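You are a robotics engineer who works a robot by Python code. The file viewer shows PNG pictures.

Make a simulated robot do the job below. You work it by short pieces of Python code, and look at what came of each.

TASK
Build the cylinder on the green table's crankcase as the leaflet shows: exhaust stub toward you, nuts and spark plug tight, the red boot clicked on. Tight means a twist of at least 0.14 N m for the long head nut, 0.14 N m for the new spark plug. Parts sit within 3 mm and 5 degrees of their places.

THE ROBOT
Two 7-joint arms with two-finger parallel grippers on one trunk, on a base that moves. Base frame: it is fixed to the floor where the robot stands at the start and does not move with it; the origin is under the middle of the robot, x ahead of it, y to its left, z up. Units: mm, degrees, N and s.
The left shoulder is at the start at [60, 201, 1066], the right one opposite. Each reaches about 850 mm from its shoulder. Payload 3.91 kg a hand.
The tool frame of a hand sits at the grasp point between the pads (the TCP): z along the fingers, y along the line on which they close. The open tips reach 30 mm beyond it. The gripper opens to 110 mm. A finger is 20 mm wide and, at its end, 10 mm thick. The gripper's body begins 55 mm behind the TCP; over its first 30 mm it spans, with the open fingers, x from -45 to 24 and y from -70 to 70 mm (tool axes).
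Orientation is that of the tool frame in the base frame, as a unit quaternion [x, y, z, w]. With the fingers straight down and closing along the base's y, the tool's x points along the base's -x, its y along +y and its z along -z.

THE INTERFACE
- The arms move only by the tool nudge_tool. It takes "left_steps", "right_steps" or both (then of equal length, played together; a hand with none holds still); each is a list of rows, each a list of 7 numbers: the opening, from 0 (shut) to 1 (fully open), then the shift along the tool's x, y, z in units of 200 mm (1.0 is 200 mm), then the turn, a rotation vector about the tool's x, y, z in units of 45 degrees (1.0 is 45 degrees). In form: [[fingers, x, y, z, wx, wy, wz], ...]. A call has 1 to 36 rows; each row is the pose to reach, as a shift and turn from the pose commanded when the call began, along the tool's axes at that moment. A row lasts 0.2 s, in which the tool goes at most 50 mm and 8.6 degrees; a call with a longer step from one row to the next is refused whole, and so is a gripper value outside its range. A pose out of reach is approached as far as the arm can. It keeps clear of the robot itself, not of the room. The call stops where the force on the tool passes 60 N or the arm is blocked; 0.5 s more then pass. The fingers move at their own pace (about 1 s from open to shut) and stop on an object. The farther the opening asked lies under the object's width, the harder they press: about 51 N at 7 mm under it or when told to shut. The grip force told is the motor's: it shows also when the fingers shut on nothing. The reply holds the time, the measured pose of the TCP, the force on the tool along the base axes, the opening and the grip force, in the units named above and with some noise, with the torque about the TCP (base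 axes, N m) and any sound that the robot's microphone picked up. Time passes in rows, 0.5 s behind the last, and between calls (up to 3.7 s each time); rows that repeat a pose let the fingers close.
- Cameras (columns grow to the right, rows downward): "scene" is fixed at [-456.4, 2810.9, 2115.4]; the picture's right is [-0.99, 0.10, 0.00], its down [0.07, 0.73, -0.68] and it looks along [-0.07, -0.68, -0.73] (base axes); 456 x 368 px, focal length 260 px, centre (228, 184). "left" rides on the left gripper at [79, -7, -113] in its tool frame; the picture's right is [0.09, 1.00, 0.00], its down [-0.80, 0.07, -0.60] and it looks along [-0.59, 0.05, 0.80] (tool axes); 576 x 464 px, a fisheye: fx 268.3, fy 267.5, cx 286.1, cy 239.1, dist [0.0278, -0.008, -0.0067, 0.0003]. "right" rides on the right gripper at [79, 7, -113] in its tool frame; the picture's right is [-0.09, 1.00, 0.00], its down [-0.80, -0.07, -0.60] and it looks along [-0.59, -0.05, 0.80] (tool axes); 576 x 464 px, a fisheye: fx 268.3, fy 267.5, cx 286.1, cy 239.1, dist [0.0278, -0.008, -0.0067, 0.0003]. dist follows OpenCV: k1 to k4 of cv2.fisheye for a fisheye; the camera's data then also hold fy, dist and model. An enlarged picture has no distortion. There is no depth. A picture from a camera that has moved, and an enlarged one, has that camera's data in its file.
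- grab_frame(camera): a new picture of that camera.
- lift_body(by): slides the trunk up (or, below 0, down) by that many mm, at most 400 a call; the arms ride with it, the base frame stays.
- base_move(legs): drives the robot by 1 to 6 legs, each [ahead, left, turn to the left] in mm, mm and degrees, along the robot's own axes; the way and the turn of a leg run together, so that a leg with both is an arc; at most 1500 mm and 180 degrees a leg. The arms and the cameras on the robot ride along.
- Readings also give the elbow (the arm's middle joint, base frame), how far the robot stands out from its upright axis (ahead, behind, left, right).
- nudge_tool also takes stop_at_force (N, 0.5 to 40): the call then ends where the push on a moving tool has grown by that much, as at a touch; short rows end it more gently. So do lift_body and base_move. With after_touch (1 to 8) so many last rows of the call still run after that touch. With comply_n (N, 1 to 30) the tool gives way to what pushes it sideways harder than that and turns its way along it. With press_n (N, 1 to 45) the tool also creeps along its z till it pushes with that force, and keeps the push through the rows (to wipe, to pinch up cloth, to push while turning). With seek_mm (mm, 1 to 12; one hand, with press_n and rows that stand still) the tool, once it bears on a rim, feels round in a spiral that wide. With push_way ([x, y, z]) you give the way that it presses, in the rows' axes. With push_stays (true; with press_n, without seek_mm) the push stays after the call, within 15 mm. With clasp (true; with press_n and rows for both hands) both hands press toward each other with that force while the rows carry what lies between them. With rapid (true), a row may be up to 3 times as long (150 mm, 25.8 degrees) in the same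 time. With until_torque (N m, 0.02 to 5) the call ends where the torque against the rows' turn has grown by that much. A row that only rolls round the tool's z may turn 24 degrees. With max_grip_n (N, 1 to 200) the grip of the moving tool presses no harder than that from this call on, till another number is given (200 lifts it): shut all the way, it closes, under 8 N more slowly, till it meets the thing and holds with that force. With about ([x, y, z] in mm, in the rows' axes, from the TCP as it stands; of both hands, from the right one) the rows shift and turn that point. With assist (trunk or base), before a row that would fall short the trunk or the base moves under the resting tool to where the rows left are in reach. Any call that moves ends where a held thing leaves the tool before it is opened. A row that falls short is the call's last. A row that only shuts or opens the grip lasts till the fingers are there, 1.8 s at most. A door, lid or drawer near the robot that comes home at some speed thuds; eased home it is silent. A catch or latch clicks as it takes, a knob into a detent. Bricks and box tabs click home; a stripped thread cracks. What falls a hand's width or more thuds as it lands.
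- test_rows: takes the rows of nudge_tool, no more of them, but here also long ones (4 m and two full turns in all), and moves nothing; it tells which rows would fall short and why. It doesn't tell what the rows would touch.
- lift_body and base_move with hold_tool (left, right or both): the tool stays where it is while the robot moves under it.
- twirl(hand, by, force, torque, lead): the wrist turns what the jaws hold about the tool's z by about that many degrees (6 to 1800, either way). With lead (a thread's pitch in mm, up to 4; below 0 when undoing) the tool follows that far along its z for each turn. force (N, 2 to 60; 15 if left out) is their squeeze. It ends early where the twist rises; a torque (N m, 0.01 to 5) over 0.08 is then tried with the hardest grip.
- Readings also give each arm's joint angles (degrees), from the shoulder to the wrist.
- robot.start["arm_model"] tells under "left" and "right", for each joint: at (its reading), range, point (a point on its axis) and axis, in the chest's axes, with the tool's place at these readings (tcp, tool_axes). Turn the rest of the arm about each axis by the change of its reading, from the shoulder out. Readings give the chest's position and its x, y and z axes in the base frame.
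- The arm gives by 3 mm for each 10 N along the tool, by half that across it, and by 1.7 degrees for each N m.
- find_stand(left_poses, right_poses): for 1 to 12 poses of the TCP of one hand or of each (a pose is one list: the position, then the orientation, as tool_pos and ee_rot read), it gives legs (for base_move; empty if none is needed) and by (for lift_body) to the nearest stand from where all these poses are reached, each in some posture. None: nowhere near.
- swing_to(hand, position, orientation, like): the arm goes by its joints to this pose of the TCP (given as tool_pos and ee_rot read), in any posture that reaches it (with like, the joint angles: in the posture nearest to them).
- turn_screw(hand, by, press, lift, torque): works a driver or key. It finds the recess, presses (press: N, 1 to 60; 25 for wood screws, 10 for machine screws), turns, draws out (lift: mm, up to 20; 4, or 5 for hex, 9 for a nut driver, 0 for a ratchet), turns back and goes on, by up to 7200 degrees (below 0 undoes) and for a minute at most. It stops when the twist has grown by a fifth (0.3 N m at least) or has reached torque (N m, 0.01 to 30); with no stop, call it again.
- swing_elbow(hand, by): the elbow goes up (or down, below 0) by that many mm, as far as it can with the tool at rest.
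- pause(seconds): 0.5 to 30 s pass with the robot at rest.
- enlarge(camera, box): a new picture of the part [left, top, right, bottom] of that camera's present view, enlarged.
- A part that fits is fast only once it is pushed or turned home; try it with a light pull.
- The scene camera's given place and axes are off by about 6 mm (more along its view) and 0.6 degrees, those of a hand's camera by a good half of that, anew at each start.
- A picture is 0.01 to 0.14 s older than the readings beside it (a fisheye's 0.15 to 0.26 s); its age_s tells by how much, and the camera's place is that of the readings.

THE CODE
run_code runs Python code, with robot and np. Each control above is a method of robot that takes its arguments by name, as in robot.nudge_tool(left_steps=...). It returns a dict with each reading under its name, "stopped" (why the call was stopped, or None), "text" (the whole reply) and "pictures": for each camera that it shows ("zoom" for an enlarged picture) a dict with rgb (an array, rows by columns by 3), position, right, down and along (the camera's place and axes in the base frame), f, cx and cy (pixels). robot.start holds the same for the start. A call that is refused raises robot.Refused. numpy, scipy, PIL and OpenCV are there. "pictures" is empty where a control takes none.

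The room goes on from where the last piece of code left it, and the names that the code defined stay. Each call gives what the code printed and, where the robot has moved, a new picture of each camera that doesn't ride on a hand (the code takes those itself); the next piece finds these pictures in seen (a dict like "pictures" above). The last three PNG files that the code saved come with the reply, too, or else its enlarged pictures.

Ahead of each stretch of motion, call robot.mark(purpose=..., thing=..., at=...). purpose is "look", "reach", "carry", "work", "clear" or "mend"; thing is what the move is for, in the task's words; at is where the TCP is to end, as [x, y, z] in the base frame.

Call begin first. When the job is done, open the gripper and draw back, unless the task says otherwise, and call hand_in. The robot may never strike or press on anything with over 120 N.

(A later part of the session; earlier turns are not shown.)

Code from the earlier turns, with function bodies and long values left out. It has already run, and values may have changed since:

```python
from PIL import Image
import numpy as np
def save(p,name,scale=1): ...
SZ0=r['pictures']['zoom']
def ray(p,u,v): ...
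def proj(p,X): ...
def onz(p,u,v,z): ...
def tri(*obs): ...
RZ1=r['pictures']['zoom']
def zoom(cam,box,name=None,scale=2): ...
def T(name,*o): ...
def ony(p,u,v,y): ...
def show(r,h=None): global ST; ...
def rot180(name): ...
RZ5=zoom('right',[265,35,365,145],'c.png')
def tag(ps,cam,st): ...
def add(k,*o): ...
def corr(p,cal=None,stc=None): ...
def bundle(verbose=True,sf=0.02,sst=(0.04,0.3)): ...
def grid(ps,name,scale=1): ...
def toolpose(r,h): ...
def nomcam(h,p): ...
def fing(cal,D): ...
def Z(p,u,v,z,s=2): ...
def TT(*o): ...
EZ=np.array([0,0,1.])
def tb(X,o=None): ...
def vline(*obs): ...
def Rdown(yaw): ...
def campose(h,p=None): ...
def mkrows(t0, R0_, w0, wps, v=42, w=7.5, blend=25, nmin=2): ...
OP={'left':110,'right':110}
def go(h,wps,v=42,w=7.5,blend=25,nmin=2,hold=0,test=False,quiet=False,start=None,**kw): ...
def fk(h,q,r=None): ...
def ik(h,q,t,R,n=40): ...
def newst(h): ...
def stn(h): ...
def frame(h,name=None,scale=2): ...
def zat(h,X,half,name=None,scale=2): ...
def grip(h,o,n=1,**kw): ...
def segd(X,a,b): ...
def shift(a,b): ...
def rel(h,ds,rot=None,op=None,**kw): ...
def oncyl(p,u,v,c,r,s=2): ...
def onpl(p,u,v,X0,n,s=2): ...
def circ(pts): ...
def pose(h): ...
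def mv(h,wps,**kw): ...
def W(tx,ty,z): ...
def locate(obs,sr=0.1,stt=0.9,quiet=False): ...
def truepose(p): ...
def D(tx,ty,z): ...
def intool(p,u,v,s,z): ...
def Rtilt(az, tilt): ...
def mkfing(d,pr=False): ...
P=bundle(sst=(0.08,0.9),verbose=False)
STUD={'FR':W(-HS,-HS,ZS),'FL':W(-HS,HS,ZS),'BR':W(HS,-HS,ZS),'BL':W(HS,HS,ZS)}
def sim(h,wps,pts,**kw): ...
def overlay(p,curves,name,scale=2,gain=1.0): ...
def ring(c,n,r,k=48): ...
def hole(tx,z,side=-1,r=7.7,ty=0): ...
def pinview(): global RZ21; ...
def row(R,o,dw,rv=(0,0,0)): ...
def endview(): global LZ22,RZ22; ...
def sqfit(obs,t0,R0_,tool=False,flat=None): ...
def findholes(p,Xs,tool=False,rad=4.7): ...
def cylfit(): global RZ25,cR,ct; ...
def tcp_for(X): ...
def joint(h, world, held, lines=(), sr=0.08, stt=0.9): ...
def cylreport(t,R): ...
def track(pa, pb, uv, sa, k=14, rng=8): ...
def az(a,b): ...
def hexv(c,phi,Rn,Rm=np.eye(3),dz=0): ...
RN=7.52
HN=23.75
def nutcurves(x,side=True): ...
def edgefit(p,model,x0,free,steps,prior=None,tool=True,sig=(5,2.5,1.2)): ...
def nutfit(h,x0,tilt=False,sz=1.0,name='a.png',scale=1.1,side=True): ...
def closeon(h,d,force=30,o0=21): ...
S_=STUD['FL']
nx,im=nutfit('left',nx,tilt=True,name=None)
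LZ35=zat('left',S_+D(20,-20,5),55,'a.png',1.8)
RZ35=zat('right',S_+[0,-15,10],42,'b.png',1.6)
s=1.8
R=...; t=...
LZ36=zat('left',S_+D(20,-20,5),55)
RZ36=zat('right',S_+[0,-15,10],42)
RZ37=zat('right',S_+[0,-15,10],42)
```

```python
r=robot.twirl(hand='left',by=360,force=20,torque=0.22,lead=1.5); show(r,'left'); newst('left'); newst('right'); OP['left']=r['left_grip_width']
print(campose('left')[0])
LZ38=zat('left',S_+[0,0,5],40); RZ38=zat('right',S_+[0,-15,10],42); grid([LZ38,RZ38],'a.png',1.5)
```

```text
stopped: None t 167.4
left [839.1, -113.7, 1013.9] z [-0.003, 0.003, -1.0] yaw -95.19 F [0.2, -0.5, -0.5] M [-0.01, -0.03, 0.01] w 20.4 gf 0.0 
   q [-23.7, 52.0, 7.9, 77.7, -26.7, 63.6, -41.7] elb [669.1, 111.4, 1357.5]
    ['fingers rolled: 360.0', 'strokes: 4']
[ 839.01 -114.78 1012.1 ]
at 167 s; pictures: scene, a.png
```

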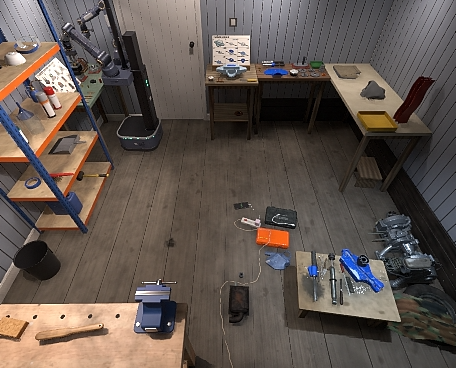

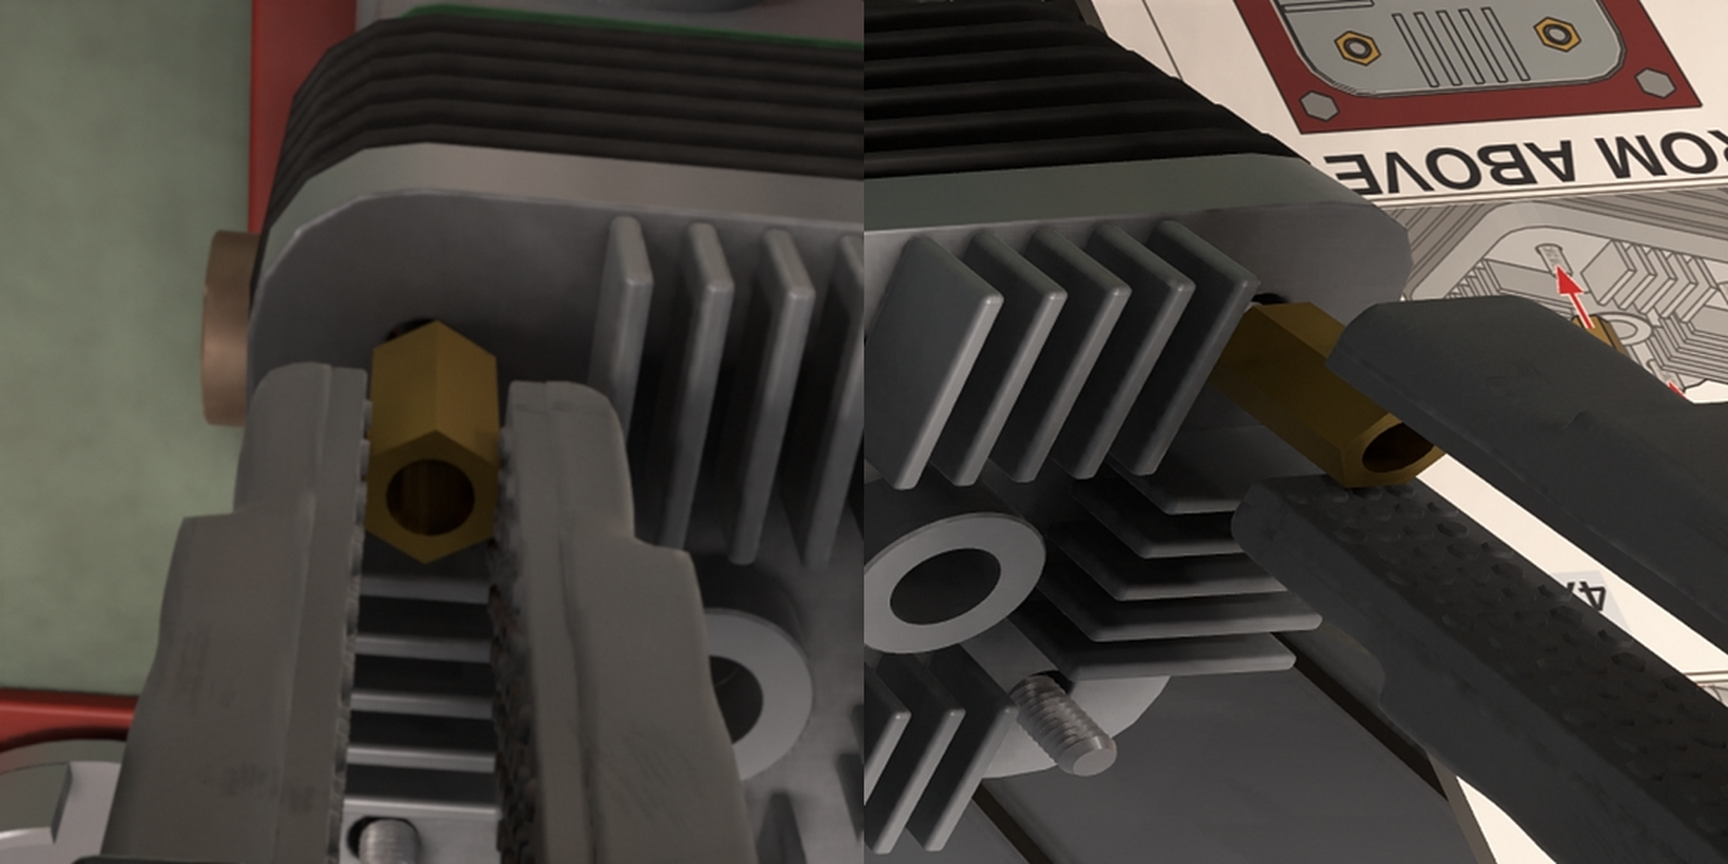

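```python
def twirl(h,by,lead=1.25,torque=0.22,force=20):
    r=robot.twirl(hand=h,by=by,force=force,torque=torque,lead=lead); show(r,h); newst('left'); newst('right'); OP[h]=r[h+'_grip_width']; return r
r=twirl('left',1680)
LZ38=zat('left',S_+[0,0,5],40); RZ38=zat('right',S_+[0,-15,10],42); grid([LZ38,RZ38],'a.png',1.5)
```

```text
stopped: it turns too hard, or the strokes slip, at about 0.20 N m t 220.3
left [838.5, -113.6, 1012.4] z [-0.003, 0.0, -1.0] yaw -109.22 F [-0.2, -0.7, 0.1] M [0.04, -0.01, -0.02] w 21.6 gf 0.1 
   q [-22.6, 52.2, 9.5, 77.8, -28.0, 63.7, -55.0] elb [672.4, 112.1, 1356.7]
    ['fingers rolled: 1085.0', 'strokes: 10', 'stopped: it turns too hard, or the strokes slip, at about 0.20 N m']
at 220 s; pictures: scene, a.png
```

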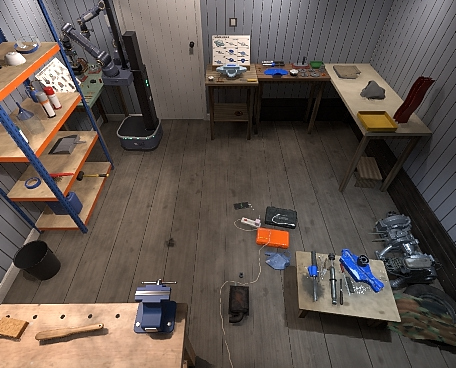

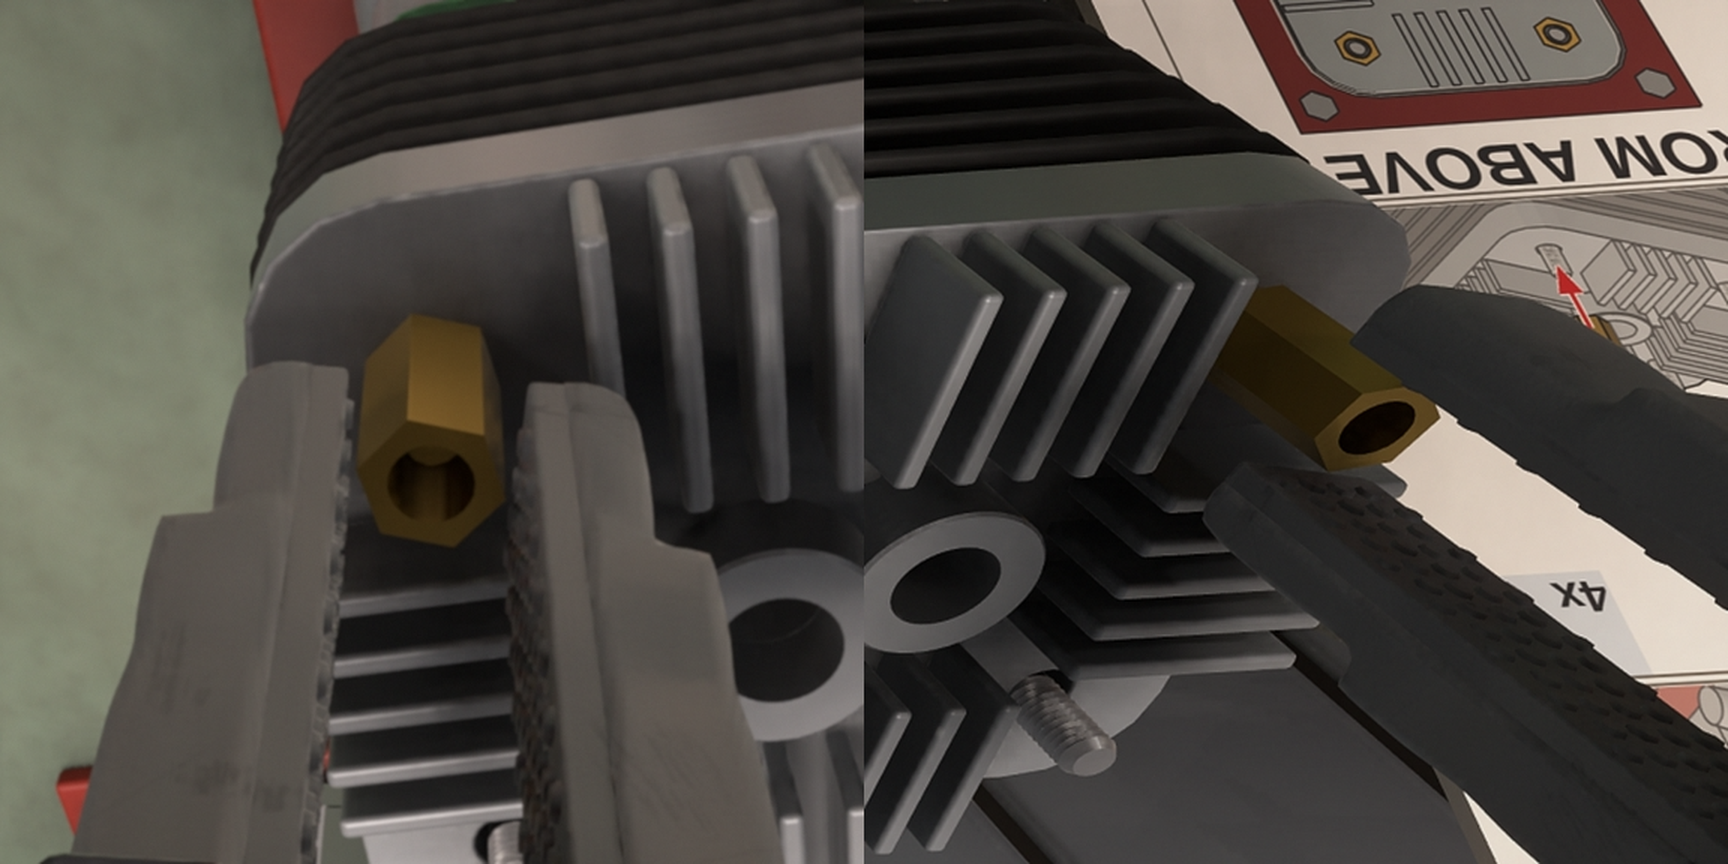

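```python
nx,_=nutfit('left',[0,0,26.3,-21],scale=1.3)
t,R=pose('left'); print(tb(t+R@nx[:3]),tb(S_),t)
locate([(RZ38,1092-864,757,1.5,STUD['BL'])])
o,d=ray(corr(RZ38),(1376-864)/1.5,428/1.5); k=(S_[:2]-o[:2])@d[:2]/(d[:2]@d[:2]); print('nut top from right cam',tb(o+k*d))
```

```text
nut in tool [  0.04   0.    25.53 -21.98   0.  ] score 0.97
[-36.09  35.55 986.65] [-35.5  35.5 975.3] [ 838.59 -114.24 1012.18]
locate R49 [-0.05  0.07  0.01 -0.49 -0.23 -0.82] res [-0.  -0.1]
nut top from right cam [-35.34  35.39 985.38]
at 220 s; pictures: a.png
```

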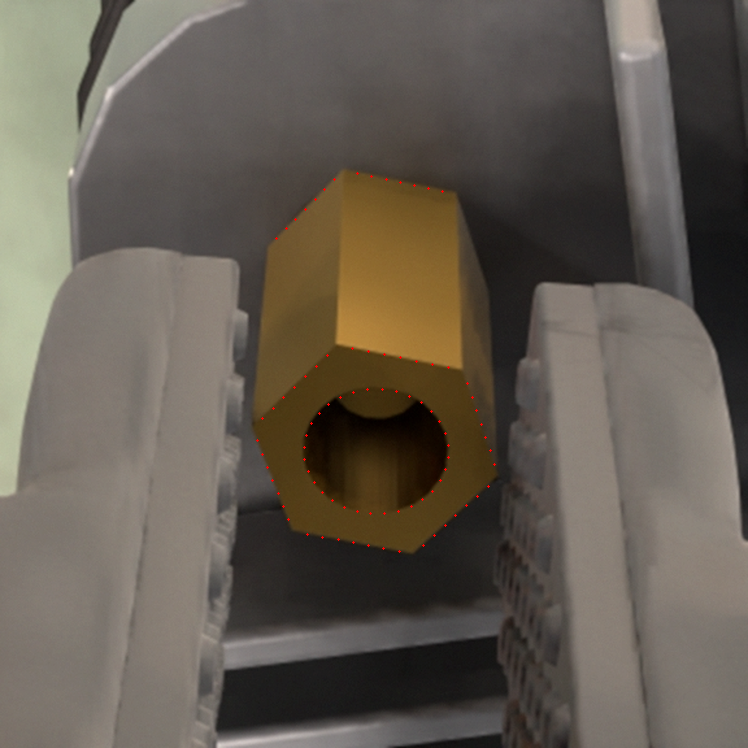

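```python
def proof(h,nx,dz,tq=0.2,amax=24,step=2.0):
    a=nx[3]/45; d=[float(nx[0])/200,float(nx[1])/200,dz/200]; o=OP[h]/110
    r=robot.nudge_tool(**{h+'_steps':[[o]+[x/2 for x in d]+[0,0,a/2],[o]+d+[0,0,a],[o]+d+[0,0,a],[0.0]+d+[0,0,a]]},max_grip_n=200); OP[h]=0; show(r,h)
    r=robot.nudge_tool(**{h+'_steps':[[0.0,0,0,0,0,0,step*(i+1)/45] for i in range(int(amax/step))]},until_torque=tq); show(r,h); newst('left'); newst('right'); return r
r=proof('left',nx,2.5)
LZ39=zat('left',S_+[0,0,5],25); RZ39=zat('right',S_+[0,-15,10],42); grid([LZ39,RZ39],'a.png',1.5)
```

```text
stopped: None t 222.5
left [838.6, -113.8, 1008.6] z [-0.003, 0.003, -1.0] yaw -87.08 F [0.2, -0.8, 0.1] M [-0.01, 0.01, 0.02] w 11.6 gf 51.3 
   q [-25.3, 52.2, 4.7, 77.8, -24.0, 62.4, -35.4] elb [666.7, 104.2, 1359.1]
    ["left joints allow a turn about the tool's z of: [150.0, -260.0]"]
stopped: stopped in row 5 (left hand): the torque grew by the amount asked; the commanded pose is now the measured one t 224.9
left [838.6, -113.8, 1008.7] z [-0.001, 0.001, -1.0] yaw -94.78 F [-0.5, -0.2, -0.2] M [-0.01, 0.03, -0.04] w 11.6 gf 51.5 
   q [-24.4, 52.3, 6.3, 77.9, -25.5, 62.6, -42.2] elb [669.5, 107.1, 1359.3]
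    ["left joints allow a turn about the tool's z of: [150.0, -260.0]", 'stopped in row 5 (left hand): the torque grew by the amount asked; the commanded pose is now the measured one']
at 225 s; pictures: scene, a.png
```

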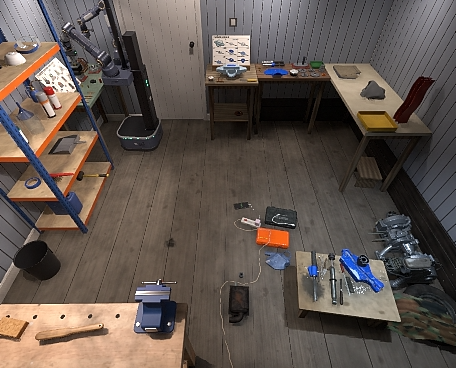

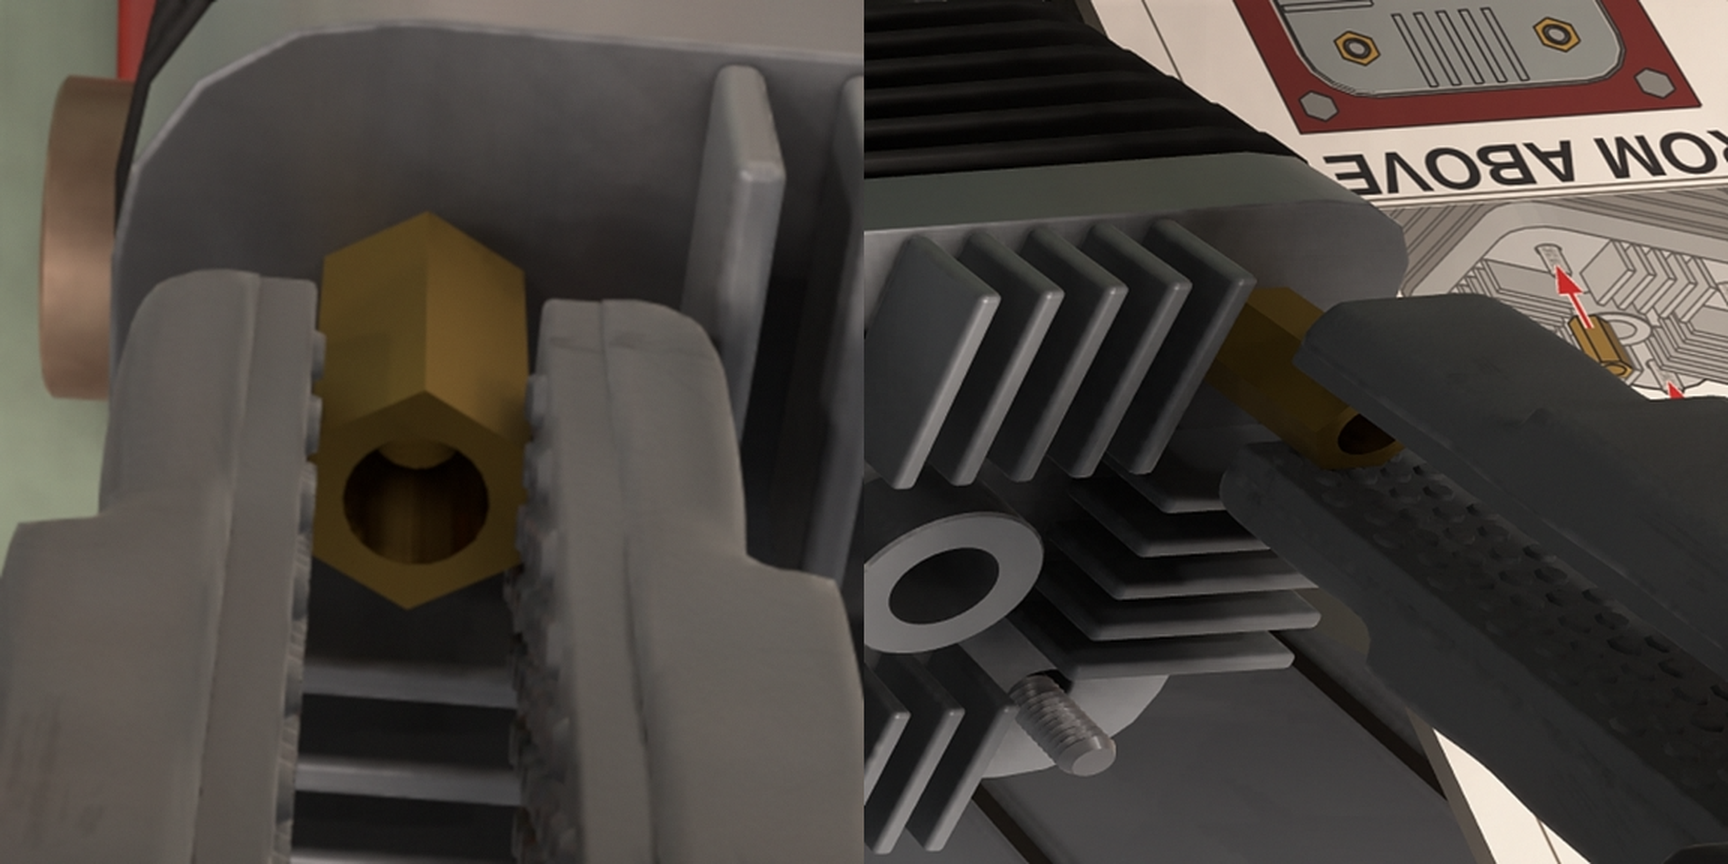

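```python
r=robot.nudge_tool(left_steps=[[0.0,0,0,0,0,0,1.2/45]]*3); show(r,'left'); print([ (k,v) for k,v in r.items() if 'mean' in k])
```

```text
stopped: None t 225.6
left [838.6, -113.8, 1008.7] z [-0.004, 0.002, -1.0] yaw -95.43 F [-0.5, -0.4, -0.3] M [-0.04, -0.06, 0.17] w 11.6 gf 50.8 
   q [-24.3, 52.3, 6.5, 77.9, -25.7, 62.7, -42.7] elb [667.7, 106.1, 1359.7]
    ["left joints allow a turn about the tool's z of: [150.0, -270.0]"]
[('left_mean force', [-0.64, -0.1, -0.1]), ('right_mean force', [0.3, -0.35, 0.13])]
at 226 s; pictures: scene
```

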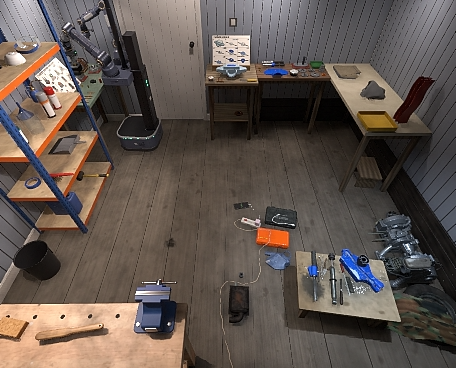

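```python
RZ40=zat('right',P['nutD']+[15,25,0],55)
Rn_=Rdown(22.5); N=P['nutD']
fing_=lambda o,th,z:[N*[1,1,0]+[0,0,z]+Rn_[:,0]*a+Rn_[:,1]*sg*b for sg in (1,-1) for a,b in [(x,y) for x in np.linspace(-10,10,9) for y in (o/2,o/2+th)]+[(x,y) for x in (-10,10) for y in np.linspace(o/2,o/2+th,7)]]
overlay(RZ40,[fing_(24,16,852),ring([752.4,-342.6,852],EZ,66,90),ring(N,EZ,4.3)],'a.png',1.6,1.3);
```

```text
at 226 s; pictures: a.png
```

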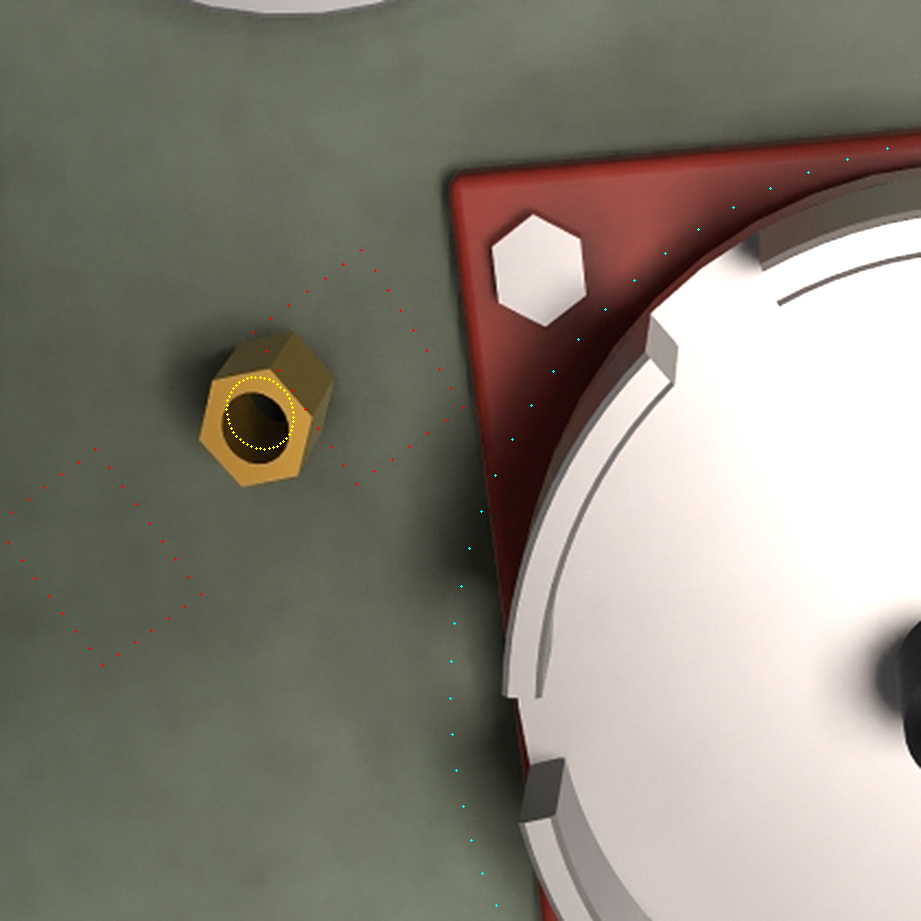

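```python
def mv2(wl,wr,**kw):
    rows={}
    for h,w in (('left',wl),('right',wr)):
        t,R=pose(h); rows[h]=mkrows(t,R,OP[h],w,**kw)[0]
    n=max(map(len,rows.values()))
    for h in rows: rows[h]+=[rows[h][-1]]*(n-len(rows[h])); OP[h]=rows[h][-1][0]*110
    print(robot.test_rows(left_steps=rows['left'],right_steps=rows['right'])['text'])
    r=robot.nudge_tool(left_steps=rows['left'],right_steps=rows['right']); show(r); newst('left'); newst('right'); return r
P['nutD']=(P['nutD']+Z(RZ40,256,428,823.3,1.6))/2
robot.mark(purpose='clear',thing='long head nut',at=[839,-114,1045])
r=grip('left',20)
t,R=pose('left'); NB=P['nutB']; ND=P['nutD']
robot.mark(purpose='reach',thing='long head nut',at=list(map(float,(ND+[0,0,23]).round())))
r=mv2([(t+[0,0,35],R,22),(t+[-40,75,35],R,26),(NB+[0,0,120],Rdown(-93),26),(NB+[0,0,44],None,26)],
      [(ND+[0,0,100],Rdown(22.5),24),(ND+[0,0,44],None,24)],v=36,blend=12)
nxl,a=nutfit('left',np.r_[pose('left')[1].T@(NB-pose('left')[0]),0],name=None); nxr,b=nutfit('right',np.r_[pose('right')[1].T@(ND-pose('right')[0]),0],name=None); grid([a,b],'a.png')
```

```text
stopped: None t 226.5
left [838.7, -113.7, 1009.0] z [-0.001, 0.001, -1.0] yaw -96.0 F [0.0, -0.1, 0.1] M [-0.01, -0.01, -0.01] w 19.9 gf 0.1 
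   q [-24.2, 52.3, 6.6, 77.8, -25.8, 62.8, -43.2] elb [668.2, 105.5, 1358.8]
    ["left joints allow a turn about the tool's z of: [150.0, -270.0]"]
every row is in reach
stopped: None t 229.3
left [785.1, 41.7, 866.7] z [-0.004, 0.002, -1.0] yaw -93.08 F [0.0, -0.1, -0.1] M [0.0, -0.01, 0.0] w 26.3 gf 0.0 
   q [-11.5, 50.7, -3.9, 108.6, -36.5, 29.0, -41.1] elb [692.9, 162.8, 1341.7]
right [706.8, -426.3, 866.6] z [0.003, -0.004, -1.0] yaw 22.48 F [-0.5, 0.4, 0.7] M [0.02, 0.02, -0.02] w 24.5 gf 0.0 
   q [15.9, 40.9, -10.0, 104.4, -25.1, 29.1, -33.7] elb [555.0, -395.3, 1342.1]
    ["left joints allow a turn about the tool's z of: [150.0, -300.0]", "right joints allow a turn about the tool's z of: [280.0, -170.0]"]
nut in tool [-0.6   1.65 44.59 -0.86  0.  ] score 0.99
nut in tool [ 0.63 -0.07 42.65 -8.41  0.  ] score 1.21
at 229 s; pictures: scene, a.png
```

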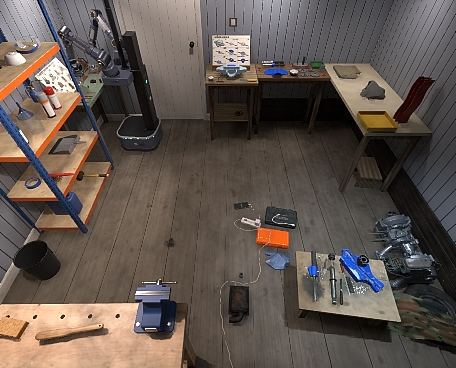

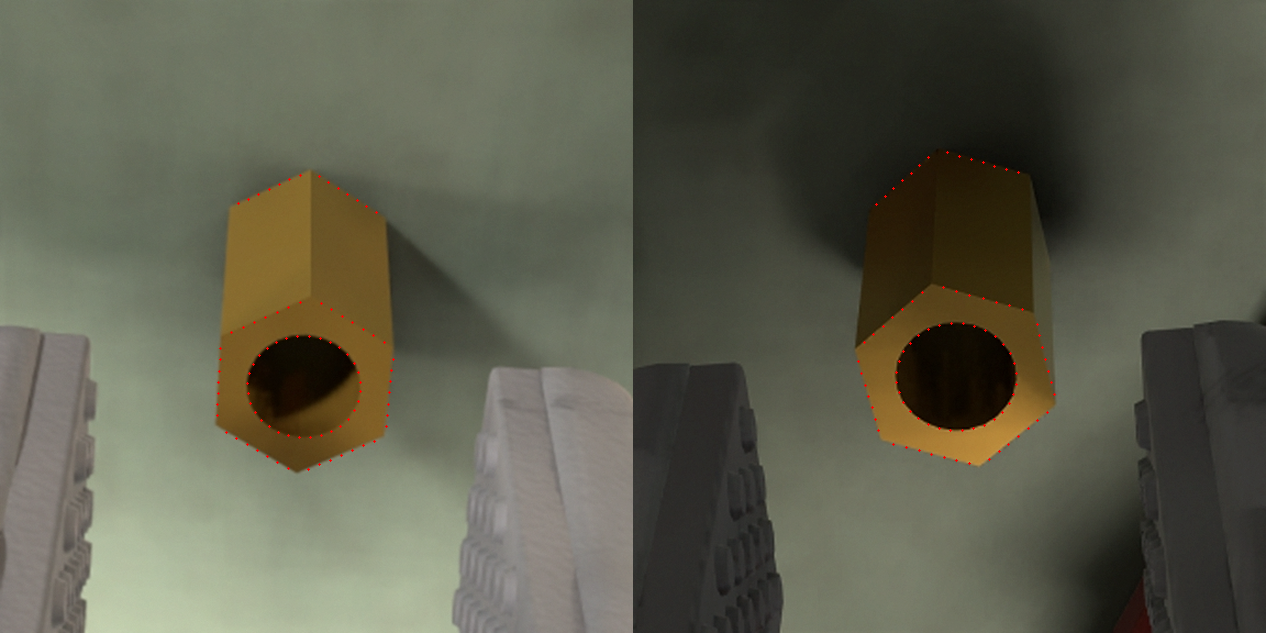

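```python
def down_rows(nx,o0,o1,zt=22.3):
    d=(nx[:3]-[0,0,zt])/200; a=nx[3]/45
    return [[float((o0+(o1-o0)*k)/110),float(d[0]*min(1,2*k)),float(d[1]*min(1,2*k)),float(d[2]*k),0,0,float(a*min(1,1.6*k))] for k in (0.15,0.45,0.8,1.0)]
r=robot.nudge_tool(left_steps=down_rows(nxl,26,21),right_steps=down_rows(nxr,24,21)); show(r); newst('left'); newst('right')
nxl,a=nutfit('left',[0,0,22.3,0],name=None); nxr,b=nutfit('right',[0,0,22.3,0],name=None)
def close_rows(nx):
    d=[float(a) for a in 0.75*(nx[:3]-[0,0,22.3])/200]; return [[21/110]+d+[0,0,0]]*2+[[0.0]+d+[0,0,0]]
assert max(np.abs(nxl[:3]-[0,0,22.3]).max(),np.abs(nxr[:3]-[0,0,22.3]).max())<3
r=robot.nudge_tool(left_steps=close_rows(nxl),right_steps=close_rows(nxr),max_grip_n=30); show(r); newst('left'); newst('right'); OP['left']=OP['right']=0
nxl,a=nutfit('left',[0,0,22.3,0],name=None); nxr,b=nutfit('right',[0,0,22.3,0],name=None); grid([a,b],'a.png')
```

```text
stopped: None t 231.3
left [787.7, 42.4, 843.3] z [-0.001, -0.001, -1.0] yaw -92.11 F [0.0, 0.7, -0.1] M [-0.01, 0.0, 0.01] w 20.2 gf 0.0 
   q [-11.3, 54.3, -5.2, 107.3, -37.1, 26.2, -39.8] elb [704.3, 156.0, 1329.9]
right [707.1, -427.2, 846.2] z [0.0, 0.0, -1.0] yaw 30.63 F [-0.5, -0.4, -0.3] M [0.01, 0.01, 0.0] w 21.8 gf 0.1 
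   q [18.0, 44.0, -8.5, 103.5, -27.9, 27.2, -39.6] elb [561.2, -405.7, 1331.8]
    ["left joints allow a turn about the tool's z of: [150.0, -300.0]", "right joints allow a turn about the tool's z of: [290.0, -160.0]"]
nut in tool [-0.18 -1.58 20.6   0.34  0.  ] score 1.05
nut in tool [ 0.64 -0.23 21.72 -0.1   0.  ] score 1.29
stopped: None t 233.0
left [788.8, 41.4, 845.1] z [0.003, -0.0, -1.0] yaw -92.11 F [-0.1, 0.3, 1.5] M [-0.02, 0.0, 0.02] w 12.3 gf 28.4 
   q [-11.5, 54.0, -5.5, 107.7, -37.3, 25.9, -39.6] elb [698.9, 152.0, 1331.2]
right [706.0, -427.4, 847.1] z [0.006, 0.002, -1.0] yaw 31.1 F [-0.6, 0.7, 0.8] M [-0.01, -0.05, -0.03] w 12.2 gf 27.8 
   q [18.4, 43.8, -8.3, 103.8, -28.1, 26.8, -40.2] elb [558.6, -406.0, 1330.1]
    ["left joints allow a turn about the tool's z of: [150.0, -300.0]", "right joints allow a turn about the tool's z of: [290.0, -160.0]"]
nut in tool [ 0.26 -0.11 21.39  0.51  0.  ] score 0.95
nut in tool [ 0.2  -0.07 21.86  0.64  0.  ] score 1.24
at 233 s; pictures: scene, a.png
```

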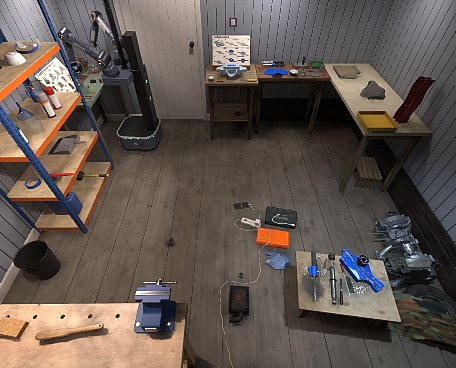

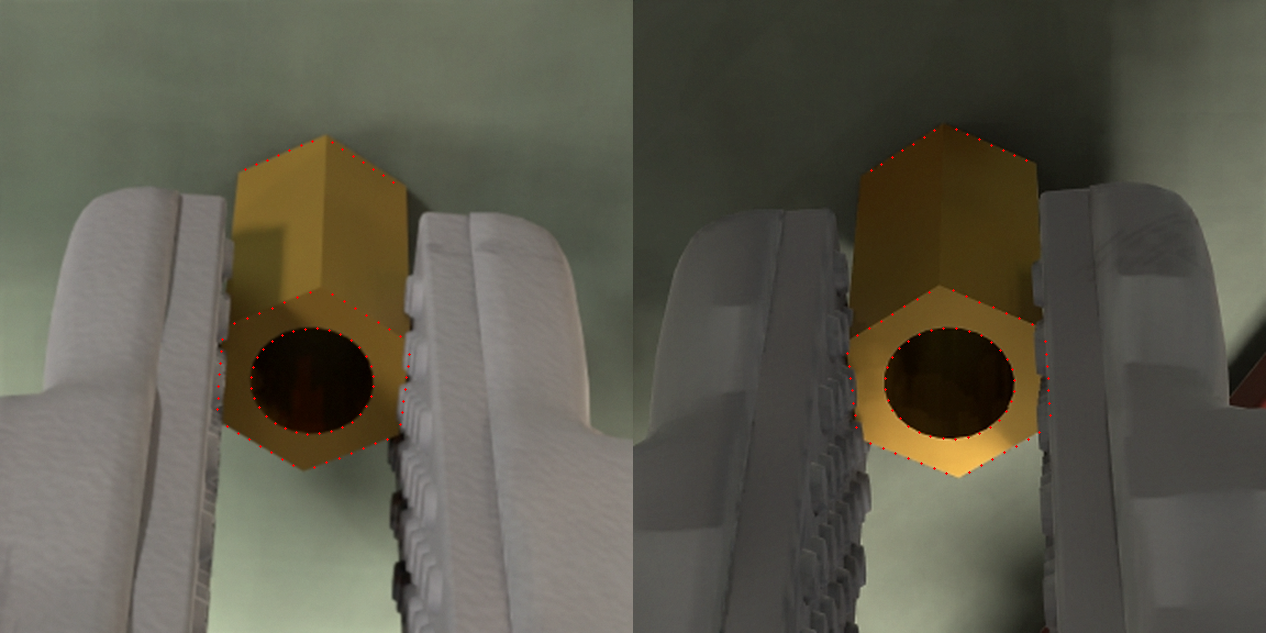

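```python
t,R=pose('right'); Rt=Rdown(20); S_=STUD['BR']; nb=nxr[:3]+[0,0,HN]
robot.mark(purpose='carry',thing='long head nut',at=list(map(float,(S_+[0,0,38]).round())))
r=mv('right',[(t+[0,0,85],None,None),(S_+[-45,-55,22]-Rt@nb,Rt,None),(S_+[0,0,22]-Rt@nb,Rt,None),(S_+[0,0,6]-Rt@nb,Rt,None)],v=34,blend=15)
nxr,im=nutfit('right',nxr,tilt=True,name=None,sz=0.4)
RZ41=zat('right',S_+D(-30,30,5),62,'a.png',2)
LM=dict(STUD); LM['FL']=STUD['FL']*[1,1,0]+[0,0,985.7]
print({k:(proj(corr(RZ41),X)*2).round() for k,X in LM.items()})
```

```text
stopped: None t 237.0
right [904.3, -192.7, 1027.1] z [-0.004, -0.001, -1.0] yaw 19.7 F [0.4, 0.4, 0.3] M [-0.01, 0.01, 0.01] w 12.2 gf 27.4 
   q [-16.5, 52.2, -2.1, 65.7, -19.2, 68.8, -6.2] elb [620.7, -261.5, 1346.3]
    ["right joints allow a turn about the tool's z of: [210.0, -180.0]"]
   cam-tcp [ 906.48 -192.03 1026.96] z [-0.0053, -0.0016, -1.0] yaw 19.76 err [ 3.25 -0.45  0.05]
nut in tool [ 0.16 -0.07 21.92  0.47  0.13] score 1.00
{'FR': array([413., 214.]), 'FL': array([998., 481.]), 'BR': array([183., 782.]), 'BL': array([630., 934.])}
at 237 s; pictures: scene, a.png
```

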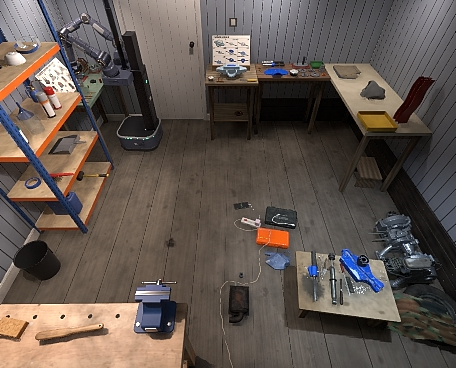

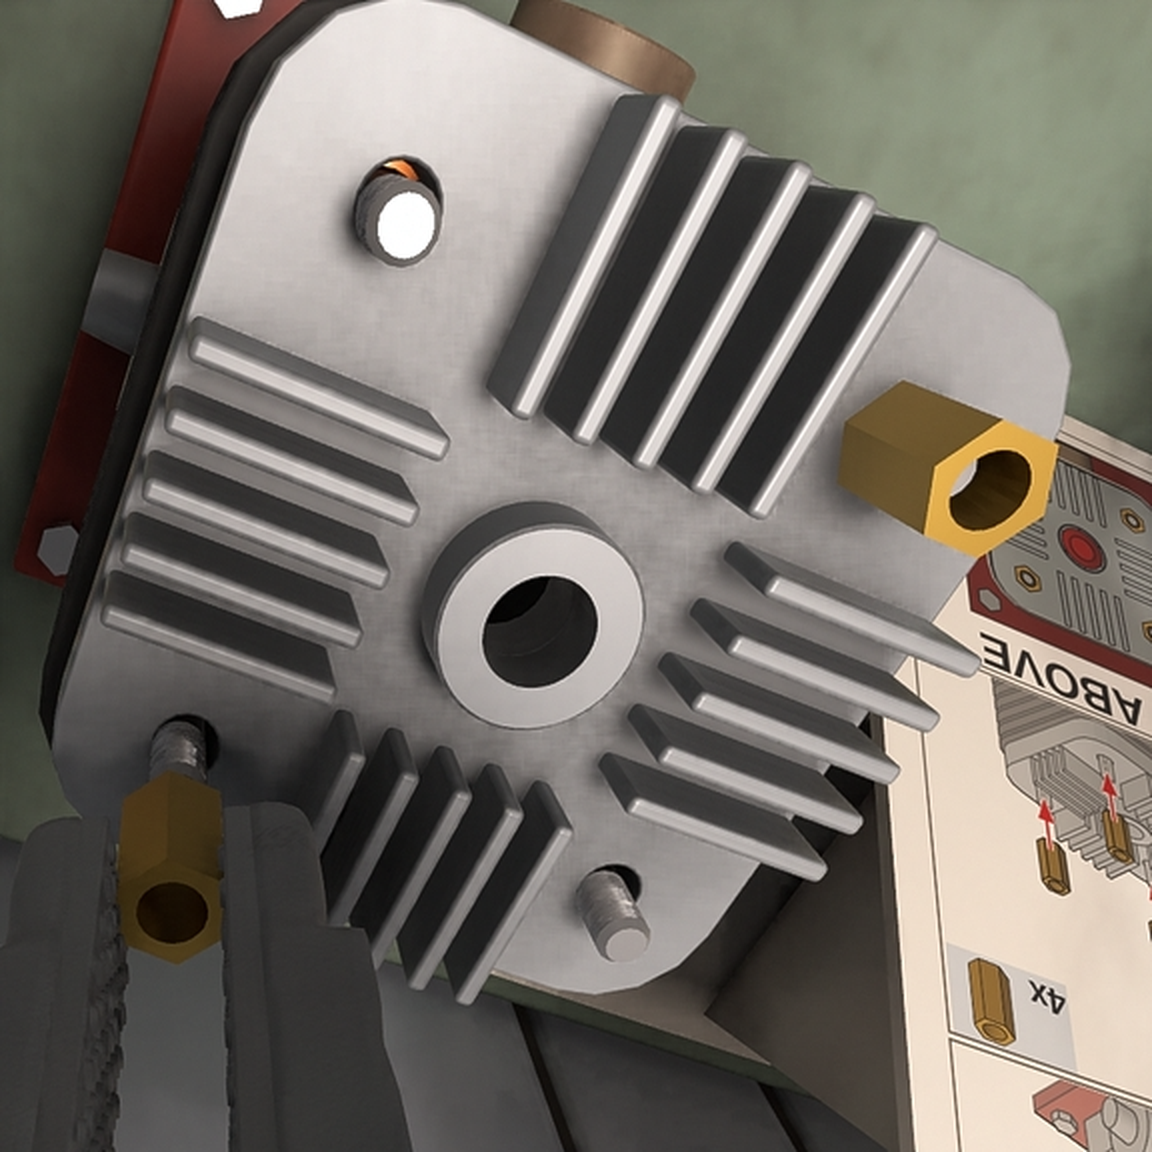

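```python
t,R=locate([(RZ41,406,225,2,LM['FR']),(RZ41,990,490,2,LM['FL']),(RZ41,624,944,2,LM['BL'])],stt=1.2)
print('boss',tb(Z(RZ41,540,631,974.2)),tb(Z(RZ41,541,626,974.2)))
e=tb(t+R@(nxr[:3]+[0,0,HN]))-tb(S_); print(e)
def seat(h,e,rot=None):
    assert np.hypot(*e[:2])<3.5
    r=rel(h,[D(-e[0]*.9,-e[1]*.9,-0.8),D(-e[0]*.9,-e[1]*.9,-e[2]-11)],v=1.8,blend=0.4,stop_at_force=4,rot=rot); return r
r=seat('right',e)
RZ42=zat('right',S_+D(-30,30,5),62,'a.png',1.5); t,R=pose('right'); print('nut bottom',tb(t+R@(nxr[:3]+[0,0,HN])))
```

```text
locate R54 [ 0.01  0.06  0.01 -0.96  0.51 -0.63] res [-0.4 -0.1  0.3  0.7  0.2 -0.9]
boss [ -1.35   0.58 974.2 ] [ -1.96   0.37 974.2 ]
[1.89 0.2  5.28]
stopped: stopped in row 11 (right hand): the force on the tool changed by as much as was asked; the commanded pose now lies on the row's line, as far along as the tool got t 239.7
right [901.7, -192.2, 1014.1] z [-0.008, -0.003, -1.0] yaw 19.81 F [-0.6, -0.1, -0.3] M [0.02, 0.07, 0.05] w 12.2 gf 27.3 
   q [-16.2, 52.8, -2.2, 67.1, -19.3, 66.8, -5.9] elb [622.3, -257.9, 1343.4]
    ["right joints allow a turn about the tool's z of: [210.0, -180.0]", "stopped in row 11 (right hand): the force on the tool changed by as much as was asked; the commanded pose now lies on the row's line, as far along as the tool got"]
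   cam-tcp [ 903.95 -191.37 1013.77] z [-0.0074, -0.0034, -1.0] yaw 19.73 err [-0.81  0.67  3.09]
nut bottom [ 34.83 -35.92 968.27]
at 240 s; pictures: scene, a.png
```

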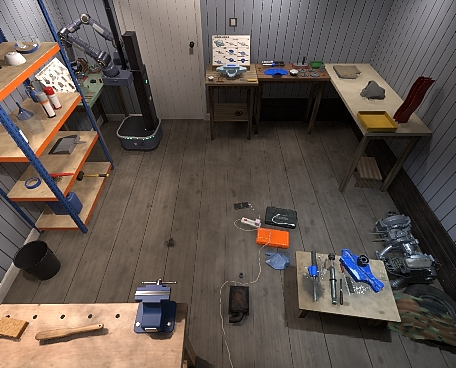

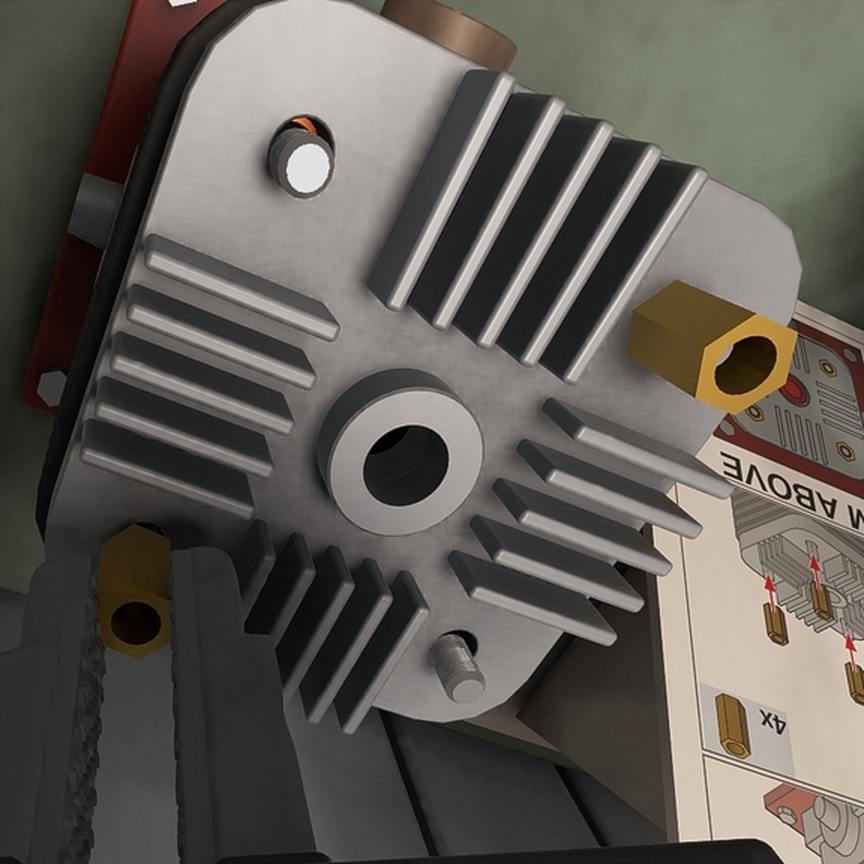

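```python
robot.mark(purpose='work',thing='long head nut',at=list(map(float,(S_+[0,0,34]).round())))
r=twirl('right',1800,torque=0.24)
nxr,a=nutfit('right',[0,0,24.5,-8],name=None); t,R=pose('right'); print(tb(t+R@nxr[:3]))
RZ42=zat('right',S_+D(-30,30,5),62); grid([a,RZ42],'a.png',1.2)
```

```text
stopped: the twist at the wrist rose to the torque asked for t 313.2
right [903.3, -191.4, 1010.9] z [-0.007, -0.007, -1.0] yaw 13.67 F [0.3, 0.8, 1.2] M [0.0, 0.0, 0.01] w 21.0 gf 0.2 
   q [-17.2, 53.3, -4.2, 66.9, -17.9, 66.5, -0.6] elb [625.4, -255.8, 1342.2]
    ['fingers rolled: 1504.0', 'strokes: 13', 'stopped: the twist at the wrist rose to the torque asked for']
nut in tool [ 0.74 -0.08 24.41  0.22  0.  ] score 1.05
[ 35.12 -35.45 986.32]
at 313 s; pictures: scene, a.png
```

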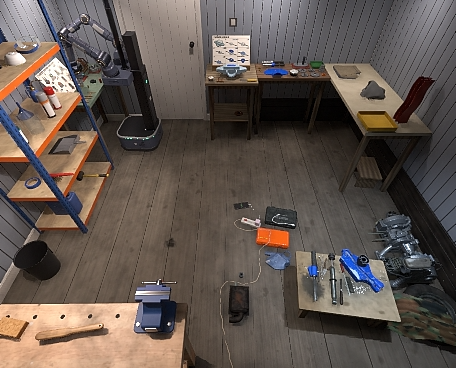

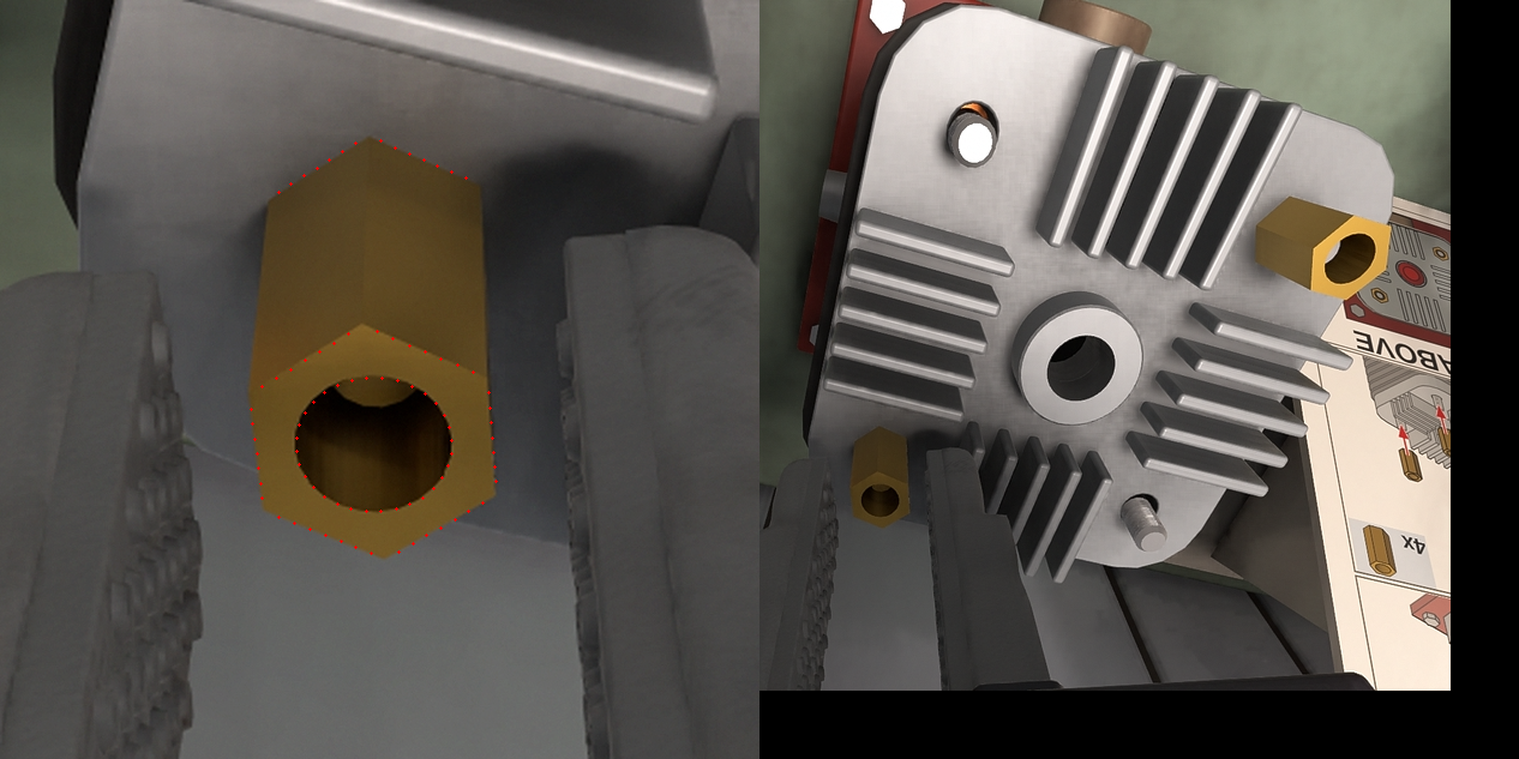

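```python
print('top',P['plug'])
hv=[TT((RZ1,440,400,2),(RZ5,548,138,2)),TT((RZ1,474,419,2),(RZ5,601,166,2)),TT((RZ1,408,414,2),(RZ5,498,186,2)),TT((RZ1,408,447,2),(RZ5,503,263,2)),TT((RZ1,475,451,2),(RZ5,604,243,2))]
for v in hv: print(v,az(P['plug'],v[0]),np.linalg.norm((v[0]-P['plug'])[:2]))
print('block',TT((RZ1,386,358,2),(RZ5,456,133,2)),TT((RZ1,492,450,2),(RZ5,626,313,2)))
def onaxis(p,u,v,s,X):
    o,d=ray(corr(p),u/s,v/s); k=(X[:2]-o[:2])@d[:2]/(d[:2]@d[:2]); return o+k*d
print('hex bottom vertex',onaxis(RZ1,440,381,2,hv[0][0]))
im=Image.fromarray(np.asarray(RZ1['rgb'])[155:265,170:280]).resize((660,660),Image.LANCZOS); im2=Image.fromarray(np.asarray(SZ0['rgb'])[125:191,272:338]).resize((660,660),Image.LANCZOS); grid([np.asarray(im),np.asarray(im2)],'a.png')
```

```text
top [ 608.22 -170.27  870.9 ]
(array([ 596.3, -168.9,  832.5]), [0.5, 0.5]) 173.43210260114463 11.99759347051445
(array([ 603.3, -159. ,  833.5]), [0.2, 0.2]) 113.57485705341679 12.2987670270615
(array([ 601. , -179.6,  831.4]), [0.0, 0.0]) -127.73682427457729 11.79482907320486
(array([ 613.3, -180.7,  830.9]), [0.2, 0.2]) -64.0212505149364 11.599791339058115
(array([ 615.5, -159.8,  832.7]), [0.3, 0.3]) 55.18998686605823 12.754763114377859
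block (array([ 589.3, -185.3,  815.7]), [0.2, 0.2]) (array([ 627.6, -154.1,  813.5]), [0.6, 0.6])
hex bottom vertex [ 596.3  -169.    820.53]
at 313 s; pictures: a.png
```

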